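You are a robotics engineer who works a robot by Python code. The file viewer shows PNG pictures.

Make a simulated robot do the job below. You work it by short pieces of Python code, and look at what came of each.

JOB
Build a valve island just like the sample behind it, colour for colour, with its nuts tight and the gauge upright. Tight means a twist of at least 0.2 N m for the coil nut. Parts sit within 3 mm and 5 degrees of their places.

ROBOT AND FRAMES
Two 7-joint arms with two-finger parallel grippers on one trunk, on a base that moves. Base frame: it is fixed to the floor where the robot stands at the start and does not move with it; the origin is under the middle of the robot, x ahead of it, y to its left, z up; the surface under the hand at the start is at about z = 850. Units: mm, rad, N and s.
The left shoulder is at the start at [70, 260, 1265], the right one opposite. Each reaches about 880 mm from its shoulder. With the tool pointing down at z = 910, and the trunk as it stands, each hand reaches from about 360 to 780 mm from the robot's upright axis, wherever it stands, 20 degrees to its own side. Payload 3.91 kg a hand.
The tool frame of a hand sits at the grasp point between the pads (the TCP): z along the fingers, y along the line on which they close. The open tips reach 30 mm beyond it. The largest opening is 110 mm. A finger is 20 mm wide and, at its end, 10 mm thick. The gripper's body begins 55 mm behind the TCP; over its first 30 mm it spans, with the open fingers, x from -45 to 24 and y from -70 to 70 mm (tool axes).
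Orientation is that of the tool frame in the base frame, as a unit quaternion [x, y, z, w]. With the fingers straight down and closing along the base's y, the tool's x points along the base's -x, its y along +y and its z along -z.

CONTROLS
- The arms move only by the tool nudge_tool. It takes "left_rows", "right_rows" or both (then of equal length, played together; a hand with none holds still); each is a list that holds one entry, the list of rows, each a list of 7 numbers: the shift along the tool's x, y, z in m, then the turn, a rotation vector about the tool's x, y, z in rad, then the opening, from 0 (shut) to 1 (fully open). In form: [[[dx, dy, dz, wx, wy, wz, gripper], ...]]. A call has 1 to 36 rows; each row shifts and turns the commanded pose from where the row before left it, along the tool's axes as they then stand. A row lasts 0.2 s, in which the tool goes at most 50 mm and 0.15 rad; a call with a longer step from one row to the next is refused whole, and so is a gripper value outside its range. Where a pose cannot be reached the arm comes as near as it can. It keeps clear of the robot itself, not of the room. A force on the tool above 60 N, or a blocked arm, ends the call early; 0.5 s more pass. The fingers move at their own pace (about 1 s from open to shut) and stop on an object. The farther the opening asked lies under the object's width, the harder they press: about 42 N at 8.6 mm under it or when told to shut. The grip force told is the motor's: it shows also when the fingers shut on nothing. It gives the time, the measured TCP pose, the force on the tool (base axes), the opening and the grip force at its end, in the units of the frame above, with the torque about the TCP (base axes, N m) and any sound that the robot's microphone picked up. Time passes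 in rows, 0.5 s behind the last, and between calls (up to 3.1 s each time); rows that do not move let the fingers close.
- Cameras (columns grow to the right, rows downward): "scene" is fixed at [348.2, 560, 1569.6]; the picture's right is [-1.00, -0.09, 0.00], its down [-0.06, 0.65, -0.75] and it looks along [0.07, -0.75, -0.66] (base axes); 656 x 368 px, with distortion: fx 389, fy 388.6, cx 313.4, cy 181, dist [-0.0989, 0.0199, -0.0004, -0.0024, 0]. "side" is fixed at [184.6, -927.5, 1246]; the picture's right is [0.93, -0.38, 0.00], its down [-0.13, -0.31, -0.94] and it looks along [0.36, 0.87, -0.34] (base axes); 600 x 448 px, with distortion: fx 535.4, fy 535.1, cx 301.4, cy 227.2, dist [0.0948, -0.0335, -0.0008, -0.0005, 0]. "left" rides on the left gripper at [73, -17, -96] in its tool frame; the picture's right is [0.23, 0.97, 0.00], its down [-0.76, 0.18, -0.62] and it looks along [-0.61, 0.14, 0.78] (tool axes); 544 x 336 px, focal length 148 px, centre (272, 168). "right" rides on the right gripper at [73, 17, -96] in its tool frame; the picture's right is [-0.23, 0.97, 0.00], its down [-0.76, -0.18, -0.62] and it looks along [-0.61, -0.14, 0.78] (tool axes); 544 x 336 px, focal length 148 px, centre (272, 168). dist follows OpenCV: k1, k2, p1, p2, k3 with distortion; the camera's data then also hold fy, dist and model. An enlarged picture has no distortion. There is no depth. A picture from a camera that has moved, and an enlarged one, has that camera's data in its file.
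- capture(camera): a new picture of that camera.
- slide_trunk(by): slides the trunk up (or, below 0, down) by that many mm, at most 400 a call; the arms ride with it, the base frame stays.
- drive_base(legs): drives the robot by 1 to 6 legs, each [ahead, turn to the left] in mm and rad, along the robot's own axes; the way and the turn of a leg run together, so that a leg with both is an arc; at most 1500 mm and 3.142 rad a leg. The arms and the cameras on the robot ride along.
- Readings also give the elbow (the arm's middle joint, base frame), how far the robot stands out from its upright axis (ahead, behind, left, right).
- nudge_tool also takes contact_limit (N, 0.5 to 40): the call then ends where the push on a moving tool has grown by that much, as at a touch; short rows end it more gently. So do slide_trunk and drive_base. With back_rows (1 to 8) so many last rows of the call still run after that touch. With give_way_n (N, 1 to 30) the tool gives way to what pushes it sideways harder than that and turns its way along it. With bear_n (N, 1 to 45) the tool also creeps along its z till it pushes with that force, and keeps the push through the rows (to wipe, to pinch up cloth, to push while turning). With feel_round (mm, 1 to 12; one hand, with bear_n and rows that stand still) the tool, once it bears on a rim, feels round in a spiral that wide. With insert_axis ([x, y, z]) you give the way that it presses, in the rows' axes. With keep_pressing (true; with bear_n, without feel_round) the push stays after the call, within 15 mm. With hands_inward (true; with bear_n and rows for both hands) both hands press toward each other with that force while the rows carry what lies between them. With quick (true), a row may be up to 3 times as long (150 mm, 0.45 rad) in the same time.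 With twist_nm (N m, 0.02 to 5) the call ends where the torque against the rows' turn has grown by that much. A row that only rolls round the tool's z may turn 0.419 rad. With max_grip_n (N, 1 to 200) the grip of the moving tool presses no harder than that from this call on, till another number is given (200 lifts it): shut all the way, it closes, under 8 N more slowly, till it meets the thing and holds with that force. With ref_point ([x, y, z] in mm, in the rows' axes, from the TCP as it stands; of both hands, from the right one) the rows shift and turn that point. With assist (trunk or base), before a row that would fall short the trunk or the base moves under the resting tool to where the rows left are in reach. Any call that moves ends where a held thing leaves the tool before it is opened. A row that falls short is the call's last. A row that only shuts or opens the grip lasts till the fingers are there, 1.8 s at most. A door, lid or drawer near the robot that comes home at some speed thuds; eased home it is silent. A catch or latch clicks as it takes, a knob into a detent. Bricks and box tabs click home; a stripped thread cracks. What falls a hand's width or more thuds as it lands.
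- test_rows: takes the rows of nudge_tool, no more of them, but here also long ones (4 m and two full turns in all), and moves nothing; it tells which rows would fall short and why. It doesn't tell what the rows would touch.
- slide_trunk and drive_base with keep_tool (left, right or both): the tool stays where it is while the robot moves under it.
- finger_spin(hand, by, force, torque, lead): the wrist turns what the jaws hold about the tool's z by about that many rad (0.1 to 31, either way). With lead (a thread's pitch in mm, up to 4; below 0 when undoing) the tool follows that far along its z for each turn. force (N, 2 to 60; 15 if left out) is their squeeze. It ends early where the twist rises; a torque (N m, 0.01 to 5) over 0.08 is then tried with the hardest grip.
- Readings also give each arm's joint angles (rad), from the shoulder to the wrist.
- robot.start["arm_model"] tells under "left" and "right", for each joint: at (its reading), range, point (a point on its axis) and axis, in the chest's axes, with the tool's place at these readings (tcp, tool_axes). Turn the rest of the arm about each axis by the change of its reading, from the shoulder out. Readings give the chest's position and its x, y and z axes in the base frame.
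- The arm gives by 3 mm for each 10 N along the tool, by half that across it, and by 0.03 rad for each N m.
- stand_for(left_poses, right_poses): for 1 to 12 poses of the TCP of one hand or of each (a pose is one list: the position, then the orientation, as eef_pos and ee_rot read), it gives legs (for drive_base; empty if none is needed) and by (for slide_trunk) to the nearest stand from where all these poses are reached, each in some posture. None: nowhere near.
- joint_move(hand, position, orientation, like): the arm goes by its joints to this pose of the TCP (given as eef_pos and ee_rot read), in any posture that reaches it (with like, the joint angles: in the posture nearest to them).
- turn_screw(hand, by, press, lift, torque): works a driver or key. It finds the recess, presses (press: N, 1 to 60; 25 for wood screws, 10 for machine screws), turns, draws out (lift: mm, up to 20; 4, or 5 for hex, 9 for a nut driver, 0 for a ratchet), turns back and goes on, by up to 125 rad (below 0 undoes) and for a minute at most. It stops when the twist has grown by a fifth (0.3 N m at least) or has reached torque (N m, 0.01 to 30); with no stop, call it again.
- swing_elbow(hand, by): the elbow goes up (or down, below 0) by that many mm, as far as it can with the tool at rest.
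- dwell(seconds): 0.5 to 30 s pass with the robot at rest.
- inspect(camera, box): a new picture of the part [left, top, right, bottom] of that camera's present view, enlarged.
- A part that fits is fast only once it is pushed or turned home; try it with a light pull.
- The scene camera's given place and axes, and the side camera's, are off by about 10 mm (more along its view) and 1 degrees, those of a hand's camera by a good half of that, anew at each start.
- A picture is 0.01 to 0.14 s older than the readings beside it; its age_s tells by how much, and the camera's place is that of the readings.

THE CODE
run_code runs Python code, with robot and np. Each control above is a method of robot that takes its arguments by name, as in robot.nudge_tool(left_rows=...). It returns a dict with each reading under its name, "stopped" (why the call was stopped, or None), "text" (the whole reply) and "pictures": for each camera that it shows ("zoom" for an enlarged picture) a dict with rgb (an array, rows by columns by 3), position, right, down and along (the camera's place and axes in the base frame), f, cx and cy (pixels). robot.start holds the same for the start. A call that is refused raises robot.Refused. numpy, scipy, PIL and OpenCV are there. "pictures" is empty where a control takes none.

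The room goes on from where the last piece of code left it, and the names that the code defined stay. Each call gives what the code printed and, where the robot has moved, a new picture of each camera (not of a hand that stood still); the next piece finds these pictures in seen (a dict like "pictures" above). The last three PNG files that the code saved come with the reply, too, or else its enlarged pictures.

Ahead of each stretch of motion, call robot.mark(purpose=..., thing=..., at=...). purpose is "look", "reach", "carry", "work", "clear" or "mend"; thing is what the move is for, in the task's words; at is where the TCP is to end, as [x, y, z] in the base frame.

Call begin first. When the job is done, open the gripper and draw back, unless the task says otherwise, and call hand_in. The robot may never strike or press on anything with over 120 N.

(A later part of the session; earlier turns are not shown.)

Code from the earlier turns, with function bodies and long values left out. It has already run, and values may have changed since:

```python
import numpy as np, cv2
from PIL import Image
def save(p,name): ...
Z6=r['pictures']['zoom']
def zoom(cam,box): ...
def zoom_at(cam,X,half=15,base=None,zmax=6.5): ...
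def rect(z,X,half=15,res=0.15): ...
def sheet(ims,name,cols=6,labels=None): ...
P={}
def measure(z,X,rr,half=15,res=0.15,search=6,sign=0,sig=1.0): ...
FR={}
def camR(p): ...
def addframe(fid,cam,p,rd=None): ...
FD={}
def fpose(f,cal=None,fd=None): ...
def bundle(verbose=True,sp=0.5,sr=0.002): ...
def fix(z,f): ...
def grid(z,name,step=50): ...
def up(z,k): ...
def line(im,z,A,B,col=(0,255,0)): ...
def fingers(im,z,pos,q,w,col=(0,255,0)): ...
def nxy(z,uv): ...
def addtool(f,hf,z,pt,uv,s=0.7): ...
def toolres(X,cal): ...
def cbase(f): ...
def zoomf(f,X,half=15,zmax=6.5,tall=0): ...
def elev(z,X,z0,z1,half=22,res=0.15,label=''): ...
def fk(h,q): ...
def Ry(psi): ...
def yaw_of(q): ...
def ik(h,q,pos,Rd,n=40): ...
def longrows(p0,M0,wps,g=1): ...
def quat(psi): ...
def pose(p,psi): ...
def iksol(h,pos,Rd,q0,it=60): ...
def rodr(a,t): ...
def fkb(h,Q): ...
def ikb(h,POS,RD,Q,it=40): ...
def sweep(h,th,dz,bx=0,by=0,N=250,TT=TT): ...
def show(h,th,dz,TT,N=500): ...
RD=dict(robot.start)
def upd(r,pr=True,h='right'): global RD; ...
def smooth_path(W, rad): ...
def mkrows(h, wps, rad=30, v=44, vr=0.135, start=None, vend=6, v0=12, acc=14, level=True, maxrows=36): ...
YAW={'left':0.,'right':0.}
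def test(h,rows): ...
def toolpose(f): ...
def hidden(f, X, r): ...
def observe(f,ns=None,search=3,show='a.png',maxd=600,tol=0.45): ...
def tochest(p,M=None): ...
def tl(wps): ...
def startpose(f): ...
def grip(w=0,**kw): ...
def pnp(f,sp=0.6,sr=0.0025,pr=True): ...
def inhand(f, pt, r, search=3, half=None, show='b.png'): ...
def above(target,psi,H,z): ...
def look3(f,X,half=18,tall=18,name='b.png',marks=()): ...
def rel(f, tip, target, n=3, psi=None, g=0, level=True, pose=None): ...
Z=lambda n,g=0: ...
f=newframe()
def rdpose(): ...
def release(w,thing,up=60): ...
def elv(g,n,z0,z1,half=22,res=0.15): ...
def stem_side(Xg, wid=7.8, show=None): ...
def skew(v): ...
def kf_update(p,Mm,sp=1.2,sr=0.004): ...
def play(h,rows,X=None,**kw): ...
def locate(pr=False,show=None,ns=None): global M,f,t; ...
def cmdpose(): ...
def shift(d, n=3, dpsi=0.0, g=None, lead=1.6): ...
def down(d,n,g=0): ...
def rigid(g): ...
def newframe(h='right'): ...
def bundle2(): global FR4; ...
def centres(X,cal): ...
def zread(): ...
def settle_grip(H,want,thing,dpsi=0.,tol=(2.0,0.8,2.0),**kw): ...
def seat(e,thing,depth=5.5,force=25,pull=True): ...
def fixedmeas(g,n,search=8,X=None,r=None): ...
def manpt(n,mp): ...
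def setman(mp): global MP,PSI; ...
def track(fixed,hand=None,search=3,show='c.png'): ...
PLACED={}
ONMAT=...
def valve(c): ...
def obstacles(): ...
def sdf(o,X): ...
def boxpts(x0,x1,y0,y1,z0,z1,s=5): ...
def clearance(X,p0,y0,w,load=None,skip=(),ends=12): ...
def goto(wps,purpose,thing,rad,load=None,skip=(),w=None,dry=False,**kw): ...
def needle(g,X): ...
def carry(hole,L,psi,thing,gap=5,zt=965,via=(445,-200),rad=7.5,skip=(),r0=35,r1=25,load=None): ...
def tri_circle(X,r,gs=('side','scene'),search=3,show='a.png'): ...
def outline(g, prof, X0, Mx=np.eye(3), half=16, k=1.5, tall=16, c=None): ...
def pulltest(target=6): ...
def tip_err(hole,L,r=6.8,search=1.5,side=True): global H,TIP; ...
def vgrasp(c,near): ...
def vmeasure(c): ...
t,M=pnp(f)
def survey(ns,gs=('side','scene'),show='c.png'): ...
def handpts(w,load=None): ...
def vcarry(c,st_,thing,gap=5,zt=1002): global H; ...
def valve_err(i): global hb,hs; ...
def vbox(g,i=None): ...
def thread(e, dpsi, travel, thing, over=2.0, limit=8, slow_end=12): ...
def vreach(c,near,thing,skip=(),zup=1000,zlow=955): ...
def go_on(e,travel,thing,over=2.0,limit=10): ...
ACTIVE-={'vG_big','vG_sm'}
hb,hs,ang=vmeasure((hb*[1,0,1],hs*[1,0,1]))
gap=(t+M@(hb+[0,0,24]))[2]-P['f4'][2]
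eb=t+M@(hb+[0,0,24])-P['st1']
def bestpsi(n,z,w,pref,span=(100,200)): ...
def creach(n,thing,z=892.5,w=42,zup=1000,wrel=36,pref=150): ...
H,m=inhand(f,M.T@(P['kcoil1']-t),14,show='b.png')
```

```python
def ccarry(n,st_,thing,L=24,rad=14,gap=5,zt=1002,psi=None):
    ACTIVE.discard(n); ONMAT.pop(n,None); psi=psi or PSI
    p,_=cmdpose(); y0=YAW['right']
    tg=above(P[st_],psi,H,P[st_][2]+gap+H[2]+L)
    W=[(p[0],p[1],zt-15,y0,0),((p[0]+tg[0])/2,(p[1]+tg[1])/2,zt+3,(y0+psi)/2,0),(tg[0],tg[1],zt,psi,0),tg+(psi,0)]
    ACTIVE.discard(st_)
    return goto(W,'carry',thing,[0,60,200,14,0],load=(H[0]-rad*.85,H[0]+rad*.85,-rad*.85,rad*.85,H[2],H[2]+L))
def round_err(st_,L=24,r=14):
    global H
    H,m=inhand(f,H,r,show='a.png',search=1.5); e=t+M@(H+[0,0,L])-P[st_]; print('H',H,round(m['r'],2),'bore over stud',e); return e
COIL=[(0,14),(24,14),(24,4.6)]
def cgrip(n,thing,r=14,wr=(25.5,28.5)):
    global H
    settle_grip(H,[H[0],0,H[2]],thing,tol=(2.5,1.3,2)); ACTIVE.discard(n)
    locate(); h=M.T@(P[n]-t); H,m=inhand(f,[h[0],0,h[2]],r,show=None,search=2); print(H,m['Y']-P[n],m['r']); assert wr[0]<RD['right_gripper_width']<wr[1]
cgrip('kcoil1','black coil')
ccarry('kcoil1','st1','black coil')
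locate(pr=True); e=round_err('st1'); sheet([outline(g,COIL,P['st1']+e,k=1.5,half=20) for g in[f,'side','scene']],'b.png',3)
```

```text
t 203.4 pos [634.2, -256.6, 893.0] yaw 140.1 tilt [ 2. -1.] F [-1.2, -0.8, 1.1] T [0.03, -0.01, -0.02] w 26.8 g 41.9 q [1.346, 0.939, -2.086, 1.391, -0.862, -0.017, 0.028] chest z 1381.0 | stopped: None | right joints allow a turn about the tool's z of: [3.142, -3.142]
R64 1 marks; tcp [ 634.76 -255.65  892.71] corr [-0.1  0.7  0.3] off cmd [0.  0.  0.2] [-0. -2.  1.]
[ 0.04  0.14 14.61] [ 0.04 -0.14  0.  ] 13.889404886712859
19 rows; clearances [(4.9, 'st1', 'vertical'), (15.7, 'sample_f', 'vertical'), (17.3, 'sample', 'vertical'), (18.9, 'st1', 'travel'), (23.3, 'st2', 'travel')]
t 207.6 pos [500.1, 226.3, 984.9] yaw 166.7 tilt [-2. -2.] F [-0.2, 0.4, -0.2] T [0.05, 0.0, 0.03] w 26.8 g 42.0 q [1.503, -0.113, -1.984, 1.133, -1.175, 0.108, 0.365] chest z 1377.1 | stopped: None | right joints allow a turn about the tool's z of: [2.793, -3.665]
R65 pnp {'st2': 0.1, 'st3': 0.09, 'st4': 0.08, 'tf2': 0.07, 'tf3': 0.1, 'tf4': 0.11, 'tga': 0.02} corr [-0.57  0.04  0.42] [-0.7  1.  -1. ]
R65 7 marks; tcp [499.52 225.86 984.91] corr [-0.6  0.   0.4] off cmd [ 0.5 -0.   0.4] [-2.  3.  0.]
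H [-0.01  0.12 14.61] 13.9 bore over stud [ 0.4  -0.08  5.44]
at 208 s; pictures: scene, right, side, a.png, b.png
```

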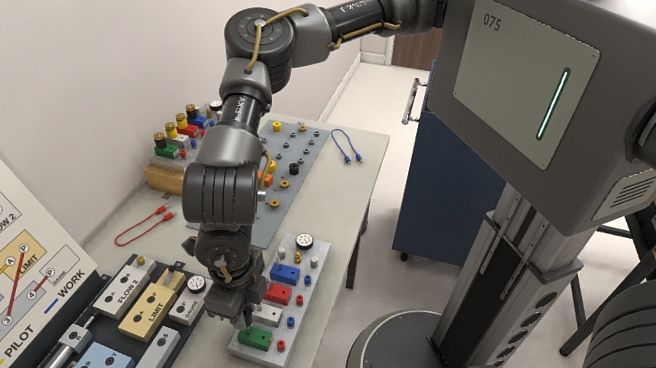

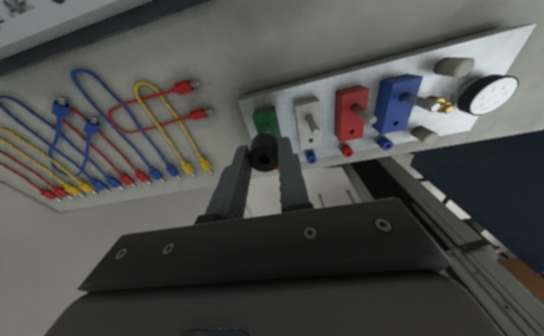

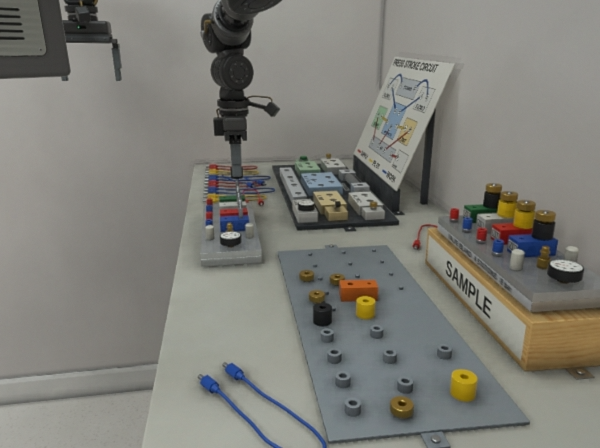

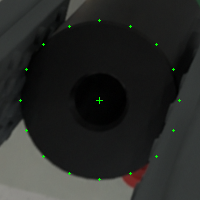

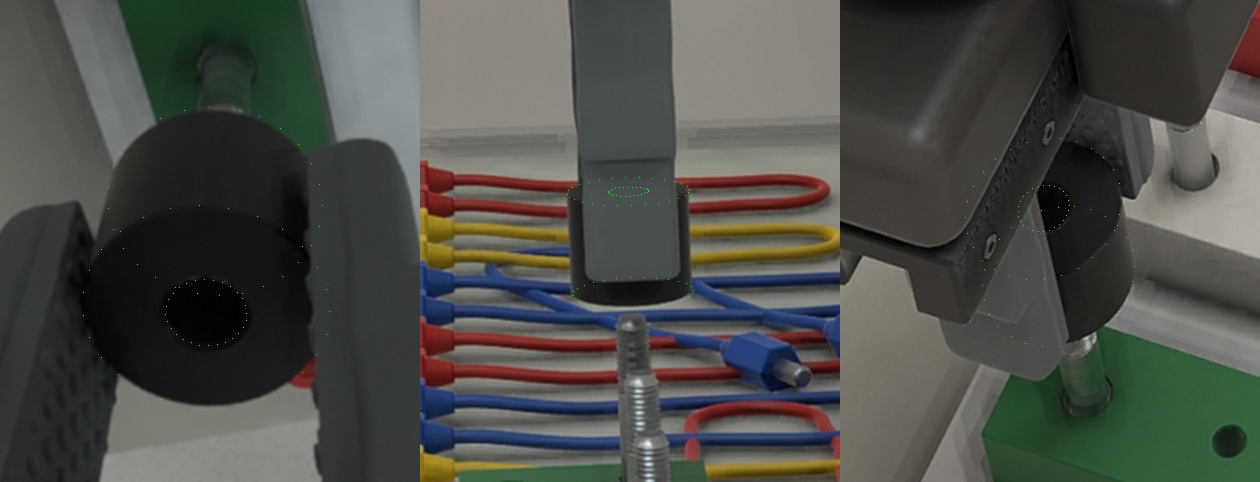

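```python
def coil_down(i,e,thing):
    global gap,eb
    thread(e*[0.85,0.85,1],0,39.5,thing,limit=10,slow_end=9)
    locate(pr=True); eb=t+M@(H+[0,0,24])-P['st%d'%i]; gap=eb[2]+39.5; print('bottom over valve',gap,eb)
    sheet([outline(g,COIL,P['st%d'%i]+eb,k=1.5,half=20) for g in[f,'side','scene']],'c.png',3)
    return abs(gap)<1.0
def coil_done(i,thing):
    PLACED['coil%d'%i]=('st%d'%i,('c',14,925.6)); ACTIVE.add('st%d'%i); release(36,thing)
assert coil_down(1,e,'black coil')
coil_done(1,'black coil')
creach('ycoil1','yellow coil')
locate(pr=True); H,m=inhand(f,M.T@(P['ycoil1']-t),14,show='b.png'); print(H,m['Y']-P['ycoil1'],m['r'])
```

```text
t 210.8 pos [499.3, 225.6, 940.5] yaw 166.7 tilt [ 0. -0.] F [-0.3, 0.1, 3.2] T [0.07, -0.03, 0.0] w 26.8 g 42.1 q [1.417, -0.145, -2.033, 1.028, -1.117, 0.089, 0.311] chest z 1377.2 | stopped: None | right joints allow a turn about the tool's z of: [2.967, -3.665]
left to the seat about 0.5
R66 pnp {'st2': 0.02, 'st3': 0.07, 'st4': 0.07, 'tf2': 0.04, 'tf3': 0.06, 'tf4': 0.12} corr [0.2  0.18 0.03] [-0.5  0.7 -0.6]
R66 6 marks; tcp [498.95 226.33 939.98] corr [0.2 0.2 0. ] off cmd [0.2 0.4 2.4] [-2.  1.  1.]
bottom over valve 0.004251377612831675 [ -0.12   0.39 -39.5 ]
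t 211.8 pos [498.2, 224.7, 938.8] yaw 166.7 tilt [ 0. -0.] F [0.6, 0.1, -0.2] T [-0.01, 0.01, 0.0] w 35.6 g 0.1 q [1.415, -0.141, -2.032, 1.035, -1.114, 0.082, 0.314] chest z 1374.7 | stopped: None | right joints allow a turn about the tool's z of: [2.967, -3.665]
yaw 115 room 14.1
20 rows; clearances [(5.9, 'coil1', 'vertical'), (6.1, 'ycoil1', 'vertical'), (10.7, 'st2', 'vertical'), (11.1, 'valve1', 'vertical'), (11.3, 'valve2', 'vertical'), (14.5, 'vO', 'vertical'), (15.9, 'st1', 'vertical')]
t 216.2 pos [547.7, -296.1, 893.4] yaw 115.1 tilt [-2. -3.] F [-1.2, -0.1, -0.3] T [0.0, 0.01, -0.04] w 41.9 g 0.0 q [1.279, 1.152, -2.058, 1.714, -0.84, -0.213, 0.494] chest z 1382.2 | stopped: None | right joints allow a turn about the tool's z of: [2.618, -3.491]
R67 pnp {'kcoil0': 0.05, 'vO_big': 0.04, 'ycoil1': 0.08} corr [-1.08 -0.27 -0.21] [ 0.4 -0.4  0.4]
R67 3 marks; tcp [ 546.44 -296.77  892.72] corr [-1.1 -0.3 -0.2] off cmd [ 0.  -0.8  0.2] [-3.  2.  3.]
[-0.82 -0.48 14.6 ] [0.09 0.08 0.  ] 13.931664894686117
at 216 s; pictures: scene, right, side, c.png, b.png
```

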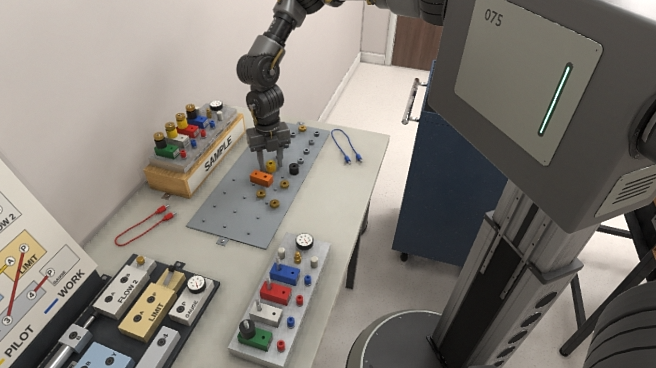

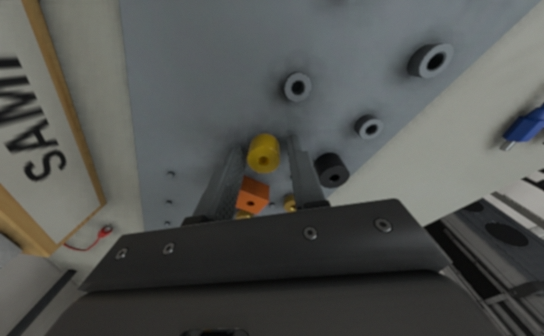

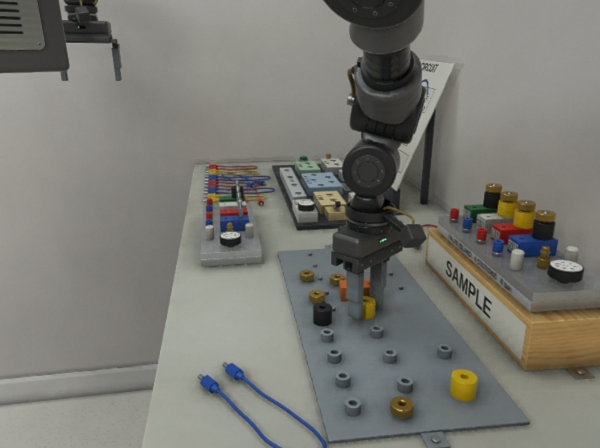

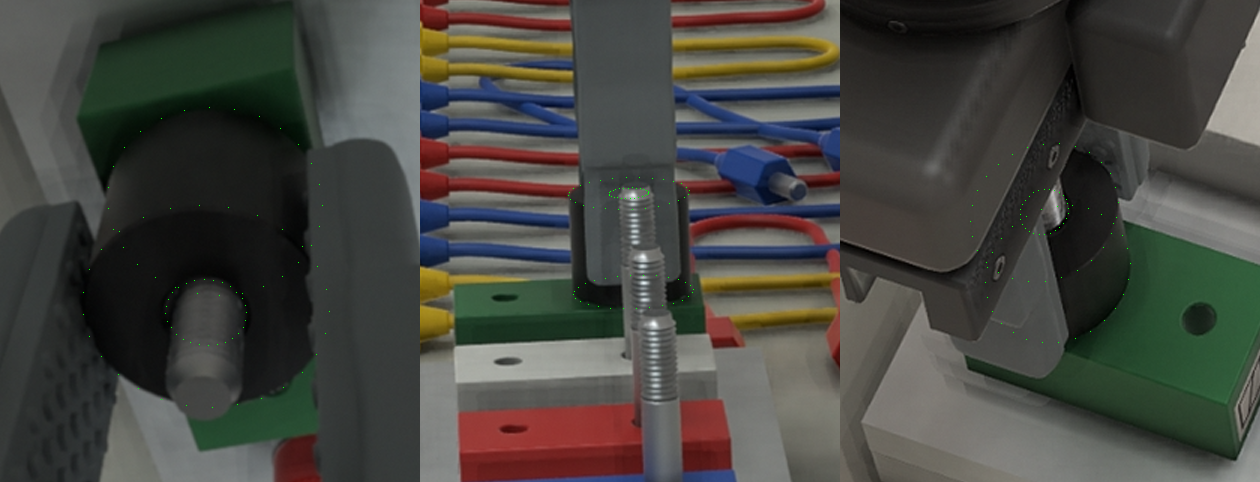

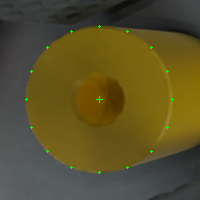

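```python
cgrip('ycoil1','yellow coil')
ccarry('ycoil1','st2','yellow coil')
locate(pr=True); e=round_err('st2'); sheet([outline(g,COIL,P['st2']+e,k=1.5,half=20) for g in[f,'side','scene']],'b.png',3)
assert np.hypot(*e[:2])<2 and len(FR[f]['obs'])>=4 and np.abs(FD[f][:3]).max()<1.6 and e[2]>3
assert coil_down(2,e,'yellow coil')
```

```text
t 217.2 pos [547.8, -296.0, 893.6] yaw 115.1 tilt [-4. -2.] F [0.4, 0.7, 0.6] T [-0.04, -0.01, -0.01] w 26.5 g 41.9 q [1.279, 1.152, -2.056, 1.714, -0.84, -0.213, 0.494] chest z 1382.2 | stopped: None | right joints allow a turn about the tool's z of: [2.618, -3.491]
R68 1 marks; tcp [ 546.99 -296.92  893.16] corr [-0.6 -0.6  0. ] off cmd [ 0.5 -0.9  0.6] [-3.  3.  3.]
[-0.94  0.18 15.05] [-0.04 -0.24 -0.  ] 13.959954962733352
18 rows; clearances [(4.8, 'st2', 'vertical'), (19.1, 'st2', 'travel'), (19.6, 'vO', 'vertical'), (22.4, 'st3', 'travel')]
t 221.3 pos [488.4, 175.7, 986.0] yaw 166.7 tilt [0. 2.] F [-0.4, -0.5, 0.0] T [0.03, 0.01, -0.02] w 26.5 g 42.0 q [1.48, 0.037, -1.932, 1.391, -1.196, -0.024, 0.447] chest z 1383.2 | stopped: None | right joints allow a turn about the tool's z of: [2.618, -3.665]
R69 pnp {'st1': 0.02, 'st3': 0.11, 'st4': 0.03, 'tf3': 0.08, 'tf4': 0.08, 'tga': 0.02} corr [-0.1   0.47  0.31] [ 0.2  2.2 -0.2]
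R69 6 marks; tcp [488.21 176.7  985.82] corr [-0.1  0.5  0.3] off cmd [-0.1 -0.2  0.9] [3. 1. 2.]
H [-1.25  0.01 15.05] 13.71 bore over stud [-0.39  0.09  5.94]
t 224.6 pos [487.6, 178.2, 939.6] yaw 166.7 tilt [ 0. -0.] F [0.0, -0.5, 4.4] T [-0.08, 0.01, 0.01] w 26.5 g 41.8 q [1.398, 0.01, -1.974, 1.285, -1.134, -0.054, 0.379] chest z 1384.1 | stopped: None | right joints allow a turn about the tool's z of: [2.793, -3.665]
left to the seat about -1.0
R70 pnp {'st1': 0.02, 'st3': 0.06, 'st4': 0.09, 'tf3': 0.09, 'tf4': 0.02, 'tga': 0.06} corr [ 0.15 -0.95 -0.05] [ 0.8  1.5 -0.2]
R70 6 marks; tcp [488.82 176.98 940.23] corr [ 0.2 -1.  -0. ] off cmd [0.2 0.1 2.7] [1. 0. 2.]
bottom over valve -0.15479011660943343 [  0.27   0.32 -39.65]
at 225 s; pictures: scene, right, side, a.png, b.png, c.png
```

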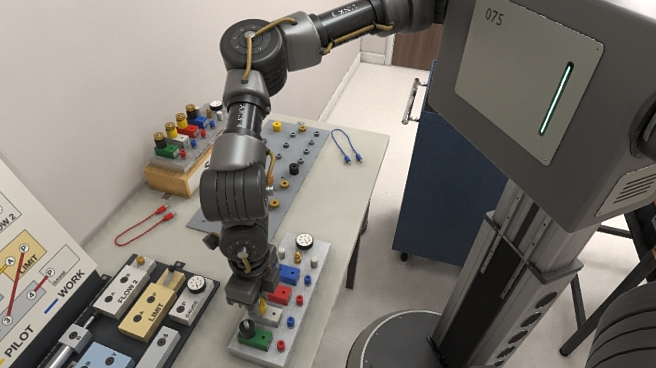

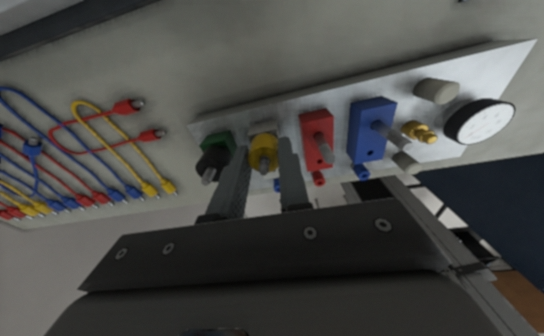

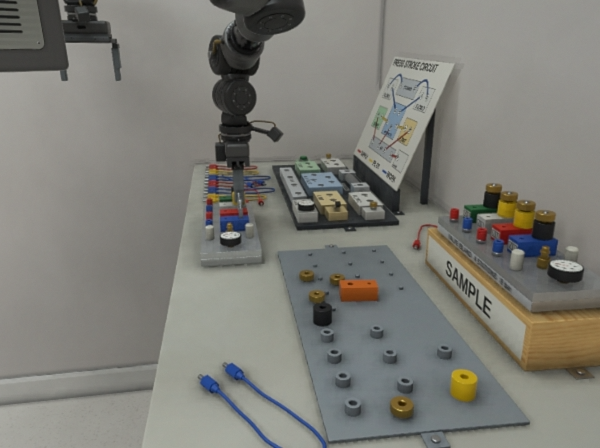

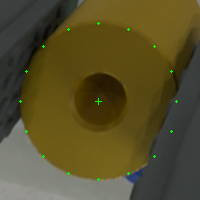

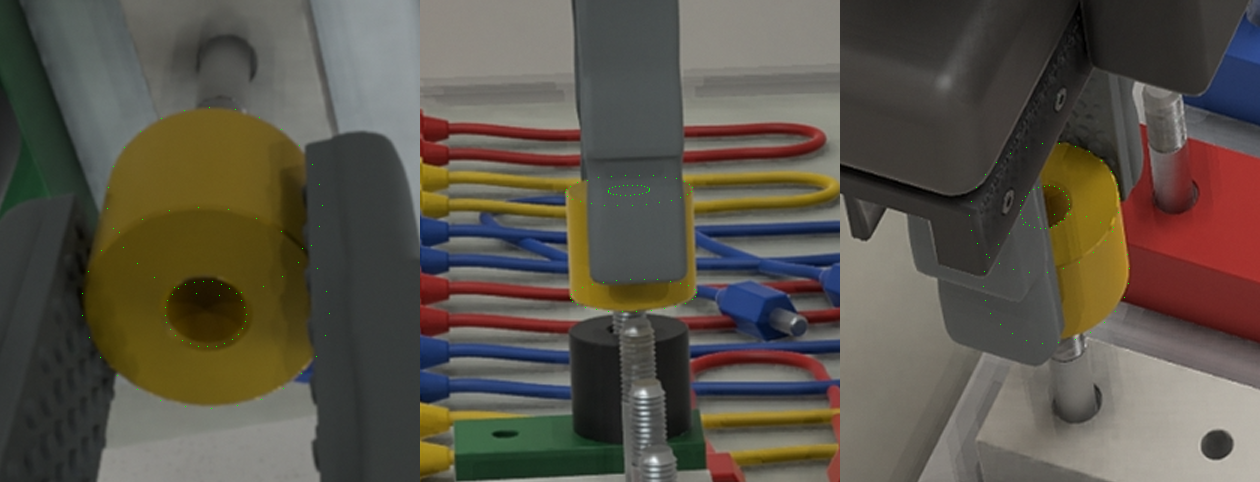

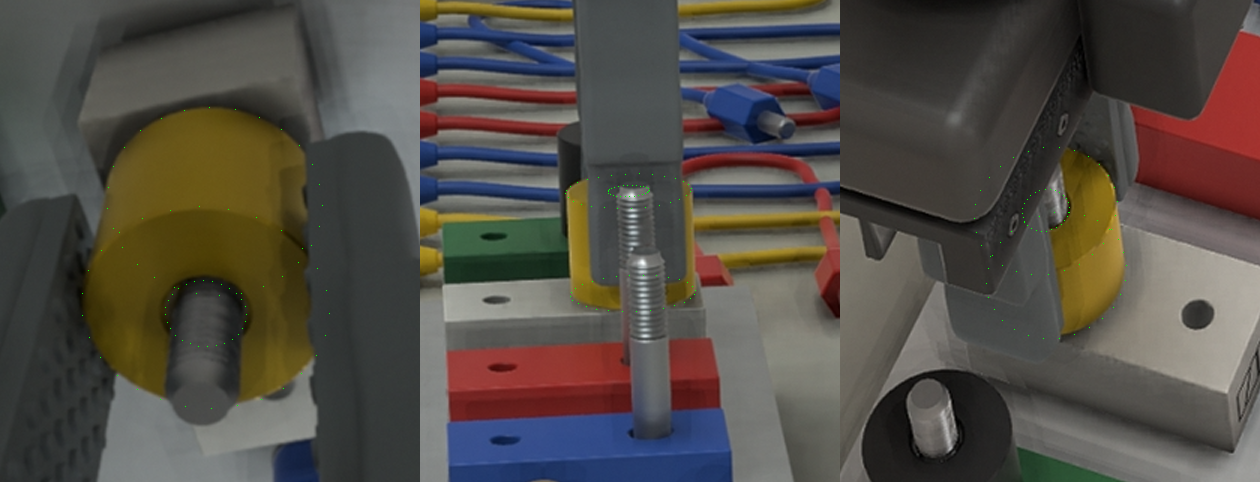

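```python
coil_done(2,'yellow coil')
creach('ycoil0','yellow coil',pref=115)
locate(pr=True); H,m=inhand(f,M.T@(P['ycoil0']-t),14,show='b.png'); print(H,m['Y']-P['ycoil0'],m['r'])
```

```text
t 226.1 pos [487.8, 178.6, 939.5] yaw 166.8 tilt [-2.  0.] F [0.4, -0.1, 0.0] T [0.0, -0.02, 0.0] w 35.4 g 0.0 q [1.398, 0.01, -1.974, 1.285, -1.134, -0.054, 0.379] chest z 1383.1 | stopped: None | right joints allow a turn about the tool's z of: [2.793, -3.665]
yaw 120 room 14.4
23 rows; clearances [(5.9, 'coil2', 'vertical'), (6.0, 'coil1', 'vertical'), (6.1, 'ycoil0', 'vertical'), (10.3, 'st1', 'vertical'), (10.3, 'st3', 'vertical'), (11.2, 'valve1', 'vertical'), (11.2, 'valve2', 'vertical')]
t 231.0 pos [562.1, -502.2, 893.2] yaw 120.4 tilt [-2.  1.] F [-0.4, -0.3, 0.4] T [-0.02, 0.02, 0.05] w 41.5 g 0.1 q [1.25, 1.367, -2.157, 1.306, -0.677, 0.148, -0.082] chest z 1382.6 | stopped: None | right joints allow a turn about the tool's z of: [3.142, -2.967]
R71 pnp {'nut0': 0.0, 'ycoil0': 0.02} corr [0.39 0.17 0.04] [ 0.  -0.2  0. ]
R71 2 marks; tcp [ 563.01 -502.44  892.9 ] corr [0.4 0.2 0. ] off cmd [ 1.8 -1.   0.4] [1. 2. 8.]
[-1.77  1.07 14.8 ] [-0.01 -0.02  0.  ] 13.928734934081163
at 231 s; pictures: scene, right, side, b.png
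```

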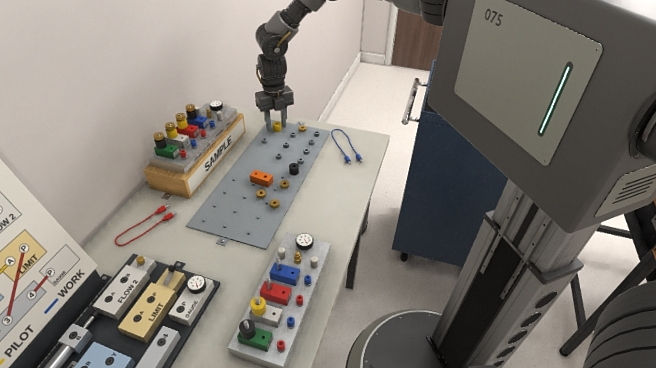

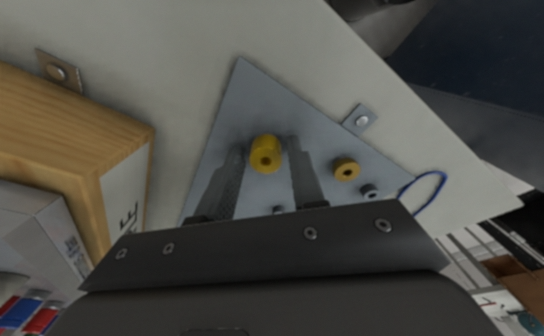

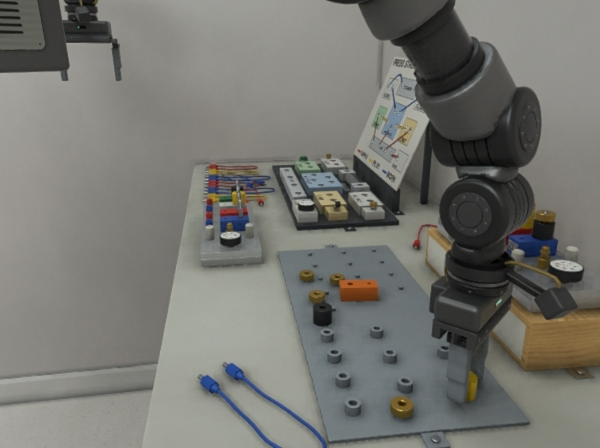

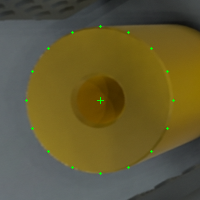

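```python
cgrip('ycoil0','yellow coil')
ccarry('ycoil0','st3','yellow coil')
locate(pr=True); e=round_err('st3'); sheet([outline(g,COIL,P['st3']+e,k=1.5,half=20) for g in[f,'side','scene']],'b.png',3)
assert np.hypot(*e[:2])<2 and len(FR[f]['obs'])>=4 and np.abs(FD[f][:3]).max()<1.6 and e[2]>3
assert coil_down(3,e,'yellow coil')
```

```text
t 231.7 pos [561.9, -501.6, 892.3] yaw 119.9 tilt [-5.  3.] F [1.5, 0.9, -0.2] T [0.0, 0.01, -0.01] w 25.8 g 43.1 q [1.246, 1.368, -2.155, 1.307, -0.677, 0.147, -0.073] chest z 1382.6 | stopped: None | right joints allow a turn about the tool's z of: [3.142, -2.967]
R72 1 marks; tcp [ 562.14 -502.61  892.48] corr [-0.2 -0.1  0.1] off cmd [ 0.6 -1.1 -0.1] [ 2.  4. -2.]
[-1.25  0.21 14.38] [ 0.1  -0.19 -0.  ] 13.877826186731253
22 rows; clearances [(4.9, 'st3', 'vertical'), (14.0, 'sample', 'vertical'), (19.2, 'st3', 'travel'), (23.0, 'st4', 'travel')]
t 236.6 pos [476.4, 126.6, 984.7] yaw 166.8 tilt [0. 2.] F [-0.3, 0.2, -1.1] T [0.05, 0.0, -0.01] w 25.8 g 41.9 q [1.464, 0.166, -1.897, 1.602, -1.23, -0.113, 0.515] chest z 1380.9 | stopped: None | right joints allow a turn about the tool's z of: [2.443, -3.665]
R73 pnp {'st1': 0.04, 'st2': 0.05, 'st4': 0.08, 'tf4': 0.08, 'tga': 0.03} corr [ 0.65  0.55 -0.08] [ 0.3  0.9 -0.7]
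R73 5 marks; tcp [477.06 127.67 984.55] corr [ 0.6  0.5 -0.1] off cmd [-0.1 -0.7  0.3] [0. 2. 2.]
H [-1.58  0.11 14.38] 13.56 bore over stud [-0.43 -0.5   5.32]
t 240.0 pos [477.5, 127.8, 940.7] yaw 166.8 tilt [0. 2.] F [0.4, -1.3, 4.5] T [-0.05, 0.03, 0.0] w 25.8 g 41.6 q [1.384, 0.145, -1.934, 1.503, -1.169, -0.157, 0.442] chest z 1381.2 | stopped: None | right joints allow a turn about the tool's z of: [2.618, -3.665]
left to the seat about 0.8
R74 pnp {'st1': 0.02, 'st2': 0.04, 'st4': 0.09, 'tf4': 0.08, 'tga': 0.03} corr [-0.06  0.39 -0.8 ] [0.  1.4 0.4]
R74 5 marks; tcp [476.96 128.53 940.  ] corr [-0.1  0.4 -0.8] off cmd [-0.5 -0.2  2.5] [1. 2. 2.]
bottom over valve 0.2634794023563245 [ -0.56   0.37 -39.24]
at 240 s; pictures: scene, right, side, a.png, b.png, c.png
```

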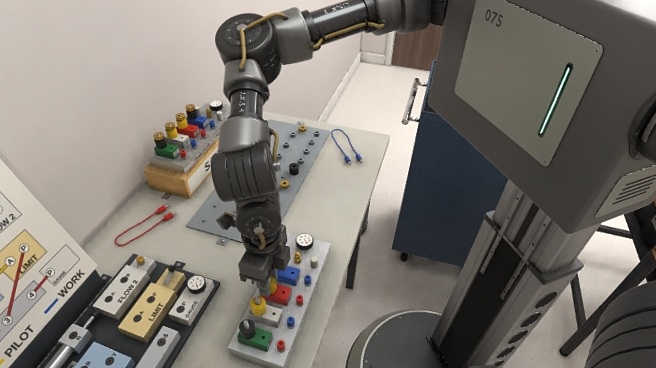

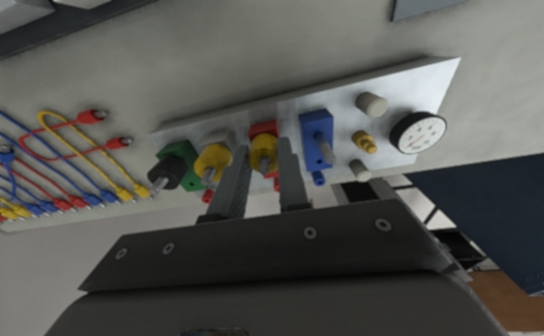

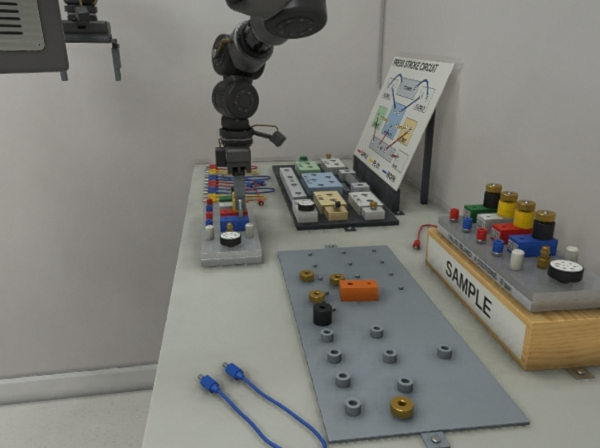

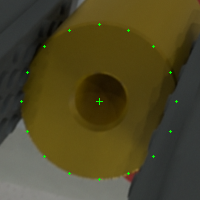

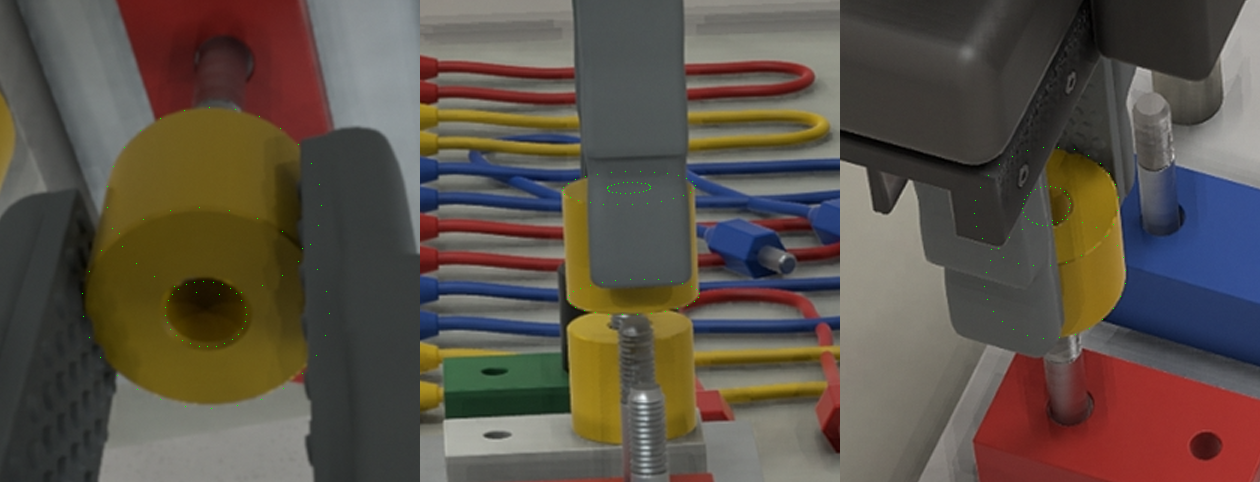

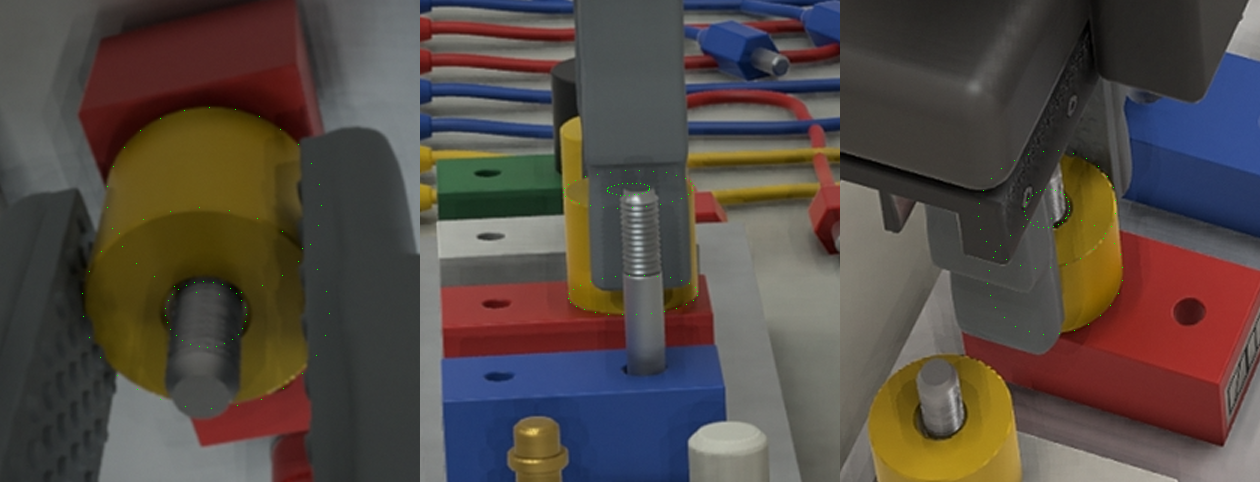

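```python
coil_done(3,'yellow coil')
creach('kcoil0','black coil',pref=135)
locate(pr=True); H,m=inhand(f,M.T@(P['kcoil0']-t),14,show=None); print(H,m['Y']-P['kcoil0'],m['r'],m['sc'])
assert np.linalg.norm(m['Y']-P['kcoil0'])<1 and abs(m['r']-13.9)<0.3 and m['sc']>2 and np.abs(FD[f][:3]).max()<1.8 and np.abs(H[:2]).max()<3
cgrip('kcoil0','black coil')
ccarry('kcoil0','st4','black coil')
locate(pr=True); e=round_err('st4'); sheet([outline(g,COIL,P['st4']+e,k=1.5,half=20) for g in[f,'side','scene']],'b.png',3)
assert np.hypot(*e[:2])<2 and len(FR[f]['obs'])>=4 and np.abs(FD[f][:3]).max()<1.6 and e[2]>3
assert coil_down(4,e,'black coil')
```

```text
t 240.9 pos [477.7, 128.2, 940.5] yaw 166.8 tilt [0. 2.] F [0.8, 0.3, -0.3] T [-0.01, -0.01, 0.01] w 35.6 g 0.0 q [1.384, 0.145, -1.934, 1.504, -1.169, -0.157, 0.443] chest z 1381.7 | stopped: None | right joints allow a turn about the tool's z of: [2.618, -3.665]
yaw 120 room 14.0
17 rows; clearances [(5.3, 'coil2', 'vertical'), (5.4, 'coil3', 'vertical'), (6.1, 'kcoil0', 'vertical'), (9.5, 'st2', 'vertical'), (10.8, 'valve2', 'vertical'), (10.8, 'valve3', 'vertical'), (11.0, 'st4', 'vertical')]
t 244.8 pos [479.7, -291.2, 893.7] yaw 120.2 tilt [ 2. -4.] F [-0.1, -0.3, 0.6] T [-0.02, -0.01, 0.0] w 41.7 g 0.1 q [1.223, 1.211, -2.075, 1.936, -0.808, -0.387, 0.501] chest z 1382.1 | stopped: None | right joints allow a turn about the tool's z of: [2.443, -3.491]
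R75 pnp {'kcoil0': 0.02, 'vO_big': 0.06, 'vO_sm': 0.05} corr [-0.27 -0.51 -0.32] [-0.5  0.3 -0.5]
R75 3 marks; tcp [ 479.37 -290.54  892.95] corr [-0.3 -0.5 -0.3] off cmd [ 0.5 -0.6  0.5] [-5. -3.  2.]
[-0.86  0.09 14.92] [ 0.03 -0.01  0.  ] 13.952859075604785 4.282051696692851
t 245.8 pos [479.5, -289.6, 894.4] yaw 120.2 tilt [ 2. -4.] F [-0.3, -0.4, -0.3] T [-0.02, -0.05, 0.0] w 26.4 g 41.9 q [1.225, 1.211, -2.075, 1.937, -0.812, -0.387, 0.501] chest z 1382.2 | stopped: None | right joints allow a turn about the tool's z of: [2.443, -3.491]
R76 3 marks; tcp [ 479.66 -290.63  893.5 ] corr [ 0.1 -0.7 -0.4] off cmd [ 0.7 -0.7  0.9] [-5. -3.  2.]
[-1.54 -0.08 15.47] [ 0.12  0.56 -0.  ] 14.027500208139013
16 rows; clearances [(4.9, 'st4', 'vertical'), (16.6, 'sock_r2', 'vertical'), (18.5, 'st4', 'travel')]
t 249.5 pos [466.3, 79.2, 985.9] yaw 166.4 tilt [-4.  0.] F [0.3, 1.0, 0.1] T [0.03, 0.0, -0.02] w 26.4 g 41.6 q [1.48, 0.274, -1.93, 1.796, -1.215, -0.168, 0.595] chest z 1382.6 | stopped: None | right joints allow a turn about the tool's z of: [2.443, -3.665]
R77 pnp {'st1': 0.09, 'st2': 0.12, 'st3': 0.06, 'tf1': 0.02, 'tga': 0.03} corr [-0.59  0.18  0.71] [0.6 0.9 0. ]
R77 5 marks; tcp [465.56  79.24 985.96] corr [-0.6  0.2  0.7] off cmd [-0.2 -0.   0.6] [-1.  3. -3.]
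H [-1.62 -0.04 15.47] 14.07 bore over stud [-0.37 -0.06  5.65]
t 252.9 pos [465.2, 78.9, 940.9] yaw 166.3 tilt [ 2. -4.] F [-0.1, -0.5, 4.4] T [-0.03, -0.05, -0.02] w 26.4 g 42.1 q [1.4, 0.253, -1.984, 1.696, -1.138, -0.218, 0.518] chest z 1383.8 | stopped: None | right joints allow a turn about the tool's z of: [2.618, -3.665]
left to the seat about 0.1
R78 pnp {'st1': 0.03, 'st2': 0.06, 'st3': 0.08, 'tf1': 0.07, 'tga': 0.02} corr [ 0.48  0.45 -0.22] [0.5 0.8 0.9]
R78 5 marks; tcp [465.93  79.44 939.92] corr [ 0.5  0.5 -0.2] off cmd [-0.1  0.1  1.7] [-2. -1. -4.]
bottom over valve -0.8993299950743676 [  0.18   0.1  -40.4 ]
at 253 s; pictures: scene, right, side, a.png, b.png, c.png
```

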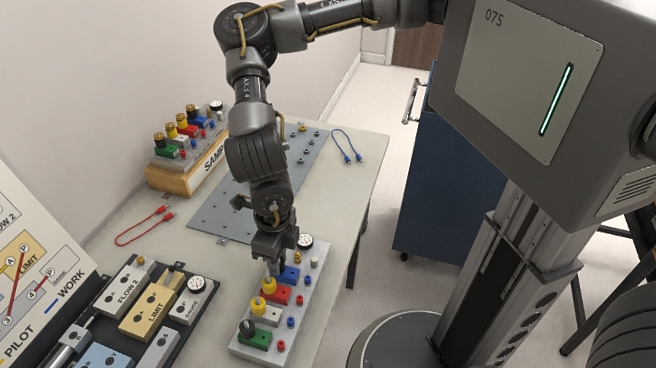

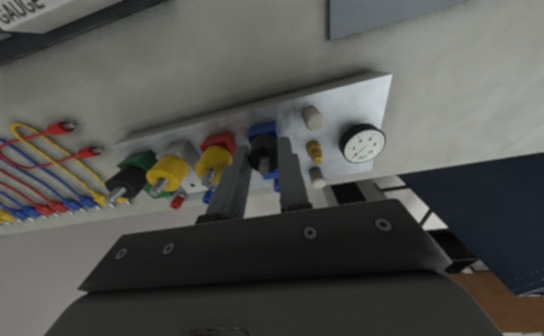

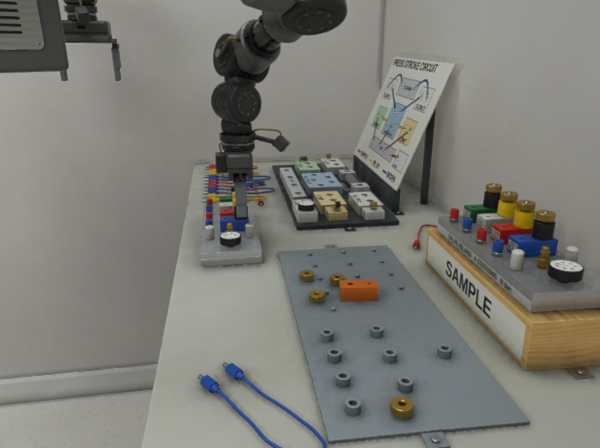

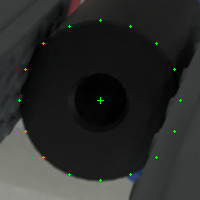

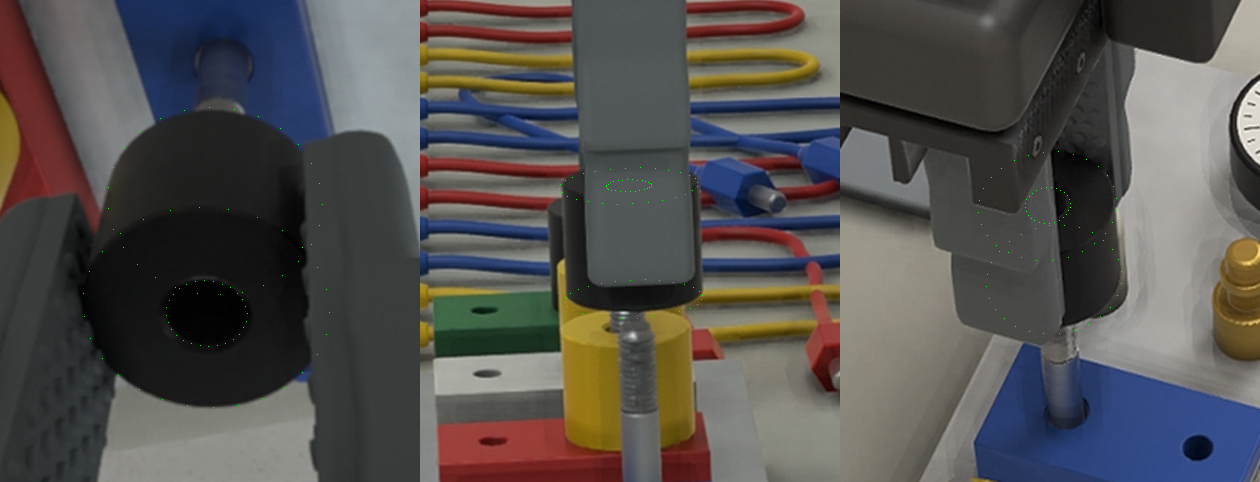

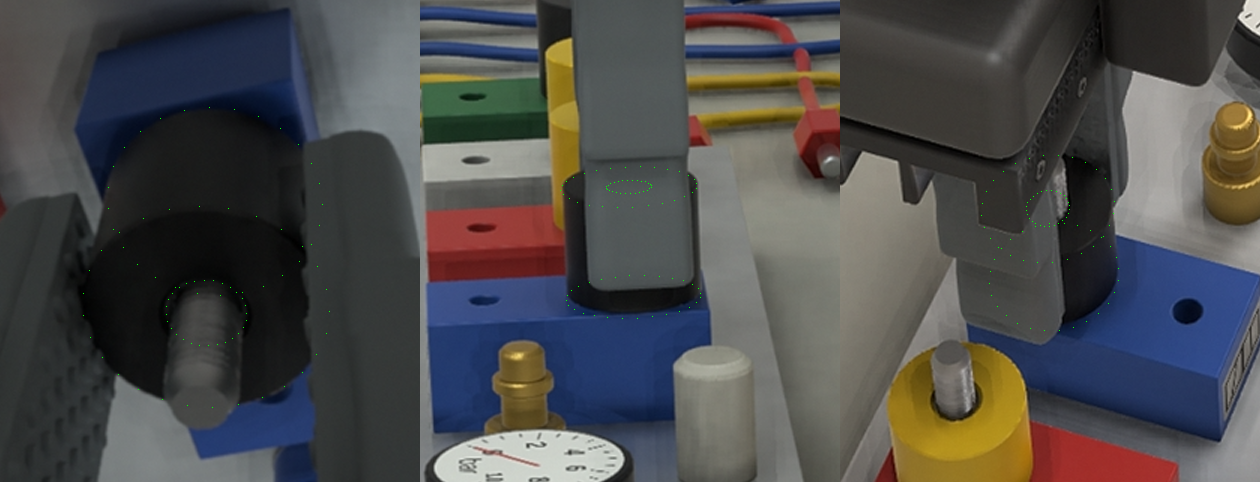

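```python
c=np.array([530,-200,858.5]); z=zoomf('side',c,75); im=rect(z,c,75,0.2); 
for k in range(-60,61,20):
    v=int(375-k/0.2); cv2.putText(im,str(int(c[0]+k)),(2,v+4),0,.4,(0,255,0),1); cv2.putText(im,str(int(c[1]+k)),(v-15,12),0,.4,(0,255,0),1)
    for j in range(-60,61,20): cv2.circle(im,(int(375-j/0.2),v),1,(0,255,0),-1)
Image.fromarray(im).save('a.png')
z0=fix(Z6,'scene'); im=rect(z0,c,75,0.2)
for k in range(-60,61,20):
    v=int(375-k/0.2); cv2.putText(im,str(int(c[0]+k)),(2,v+4),0,.4,(0,255,0),1); cv2.putText(im,str(int(c[1]+k)),(v-15,12),0,.4,(0,255,0),1)
    for j in range(-60,61,20): cv2.circle(im,(int(375-j/0.2),v),1,(0,255,0),-1)
Image.fromarray(im).save('b.png')
survey(['nut0','nut1','nut2','nut3','vO_big'],gs=('side',),show=None)
```

```text
nut0  side [-0. -0.] r12.5 s4.6
nut1  side [0.1 0.1] r12.6 s3.9
nut2  side [-0.   0.1] r12.5 s3.5
nut3  side [0.1 0.1] r12.6 s3.6
vO_big  side [-0.1 -0.1] r4.6 s4.2
at 253 s; pictures: a.png, b.png
```

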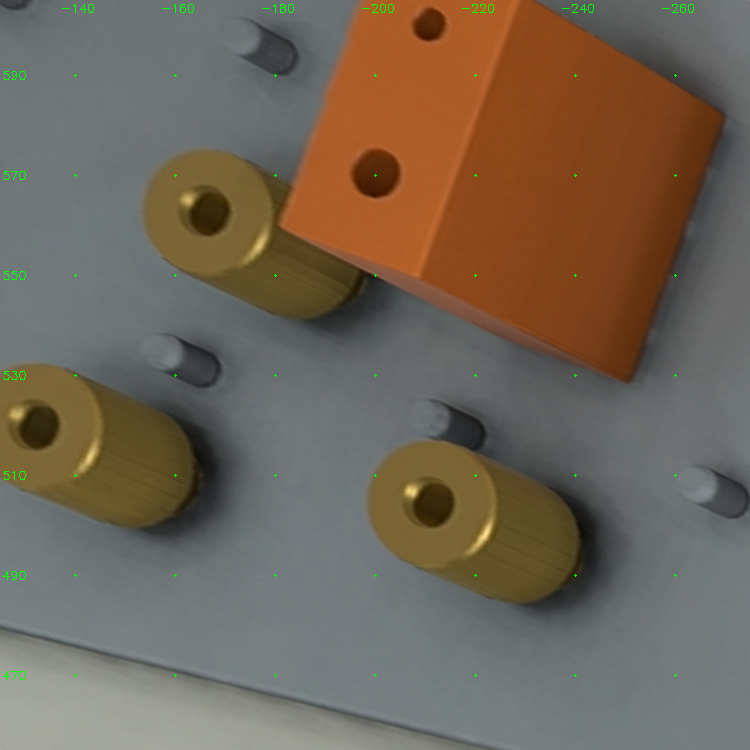

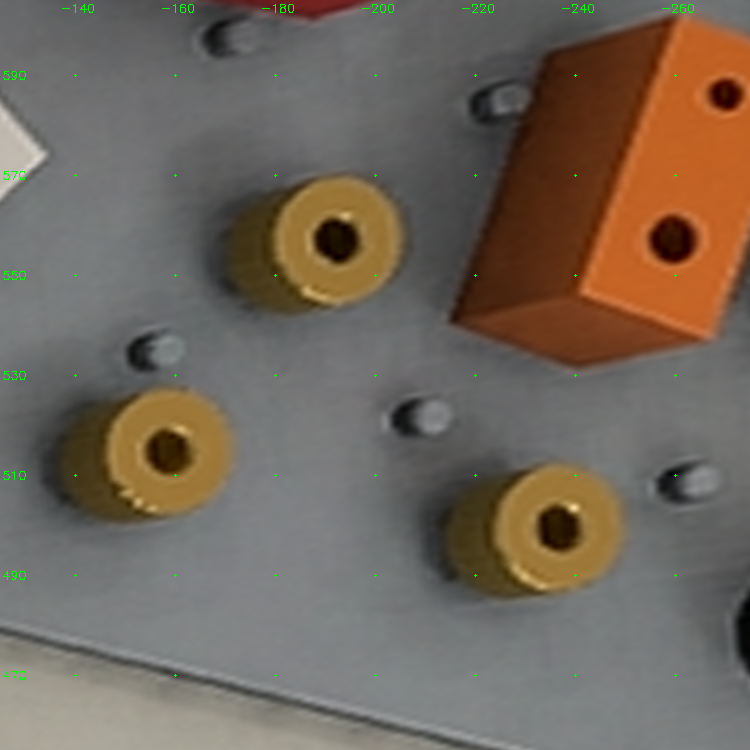

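```python
PEGS=[(535,-158),(522,-211.5),(508.5,-264.5),(597.5,-173.5),(584.5,-226.5),(548.5,-105),(611,-120.5)]
_obst0=obstacles
def obstacles():
    O=_obst0()
    for k,(x,y) in enumerate(PEGS): O['peg%d'%k]=('c',x,y,4,858.5)
    return O
def bestpsi(n,z,w,pref,span=(70,230)):
    O={k:v for k,v in obstacles().items() if k!=n}; B=handpts(w); out=[]
    for psi in range(span[0],span[1]+1,5):
        W=B@Ry(psi).T+[P[n][0],P[n][1],z]; d=min(sdf(o,W).min() for o in O.values()); out.append((min(d,10)-0.02*abs(psi-pref),psi,round(d,1)))
    return max(out)[1:]
print([bestpsi('nut%d'%i,888,36,150) for i in range(4)])
coil_done(4,'black coil')
creach('nut3','coil nut',z=888.3,w=36,pref=150)
locate(pr=True); H,m=inhand(f,M.T@(P['nut3']-t),12.4,show='b.png'); print(H,m['Y']-P['nut3'],m['r'])
NUT=[(0,8),(3,12.5),(12.6,12.5),(13,4.6)]
sheet([outline(g,NUT,P['nut3']-[0,0,13],k=1.5,half=20) for g in[f,'side','scene']],'c.png',3)
```

```text
[(185, np.float64(10.6)), (195, np.float64(7.2)), (125, np.float64(10.5)), (150, np.float64(15.0))]
t 254.5 pos [465.5, 79.3, 940.7] yaw 166.4 tilt [-2. -2.] F [-0.2, 0.1, 0.5] T [-0.01, 0.02, 0.0] w 36.4 g 0.1 q [1.401, 0.251, -1.984, 1.695, -1.138, -0.215, 0.518] chest z 1383.4 | stopped: None | right joints allow a turn about the tool's z of: [2.618, -3.665]
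yaw 150 room 15.0
13 rows; clearances [(3.0, 'coil4', 'vertical'), (4.5, 'nut3', 'vertical'), (9.1, 'coil3', 'vertical'), (10.6, 'valve4', 'vertical'), (12.7, 'st4', 'vertical'), (13.2, 'st3', 'vertical'), (13.6, 'valve3', 'vertical')]
t 257.4 pos [513.1, -151.2, 888.1] yaw 150.2 tilt [-2. -1.] F [0.1, 0.5, -0.9] T [-0.01, 0.01, -0.01] w 36.4 g 0.0 q [1.283, 0.834, -2.046, 1.824, -0.937, -0.346, 0.293] chest z 1383.8 | stopped: None | right joints allow a turn about the tool's z of: [2.793, -3.316]
R79 pnp {'nut1': 0.06, 'nut2': 0.01, 'nut3': 0.07} corr [-0.26  0.59  0.27] [ 0.7 -0.   0.9]
R79 3 marks; tcp [ 512.51 -150.21  888.55] corr [-0.3  0.6  0.3] off cmd [ 0.1 -0.3  0.2] [-1.  3.  4.]
[-0.19 -0.26 21.5 ] [ 0.05 -0.04  0.  ] 12.43888815739117
at 257 s; pictures: scene, right, side, b.png, c.png
```

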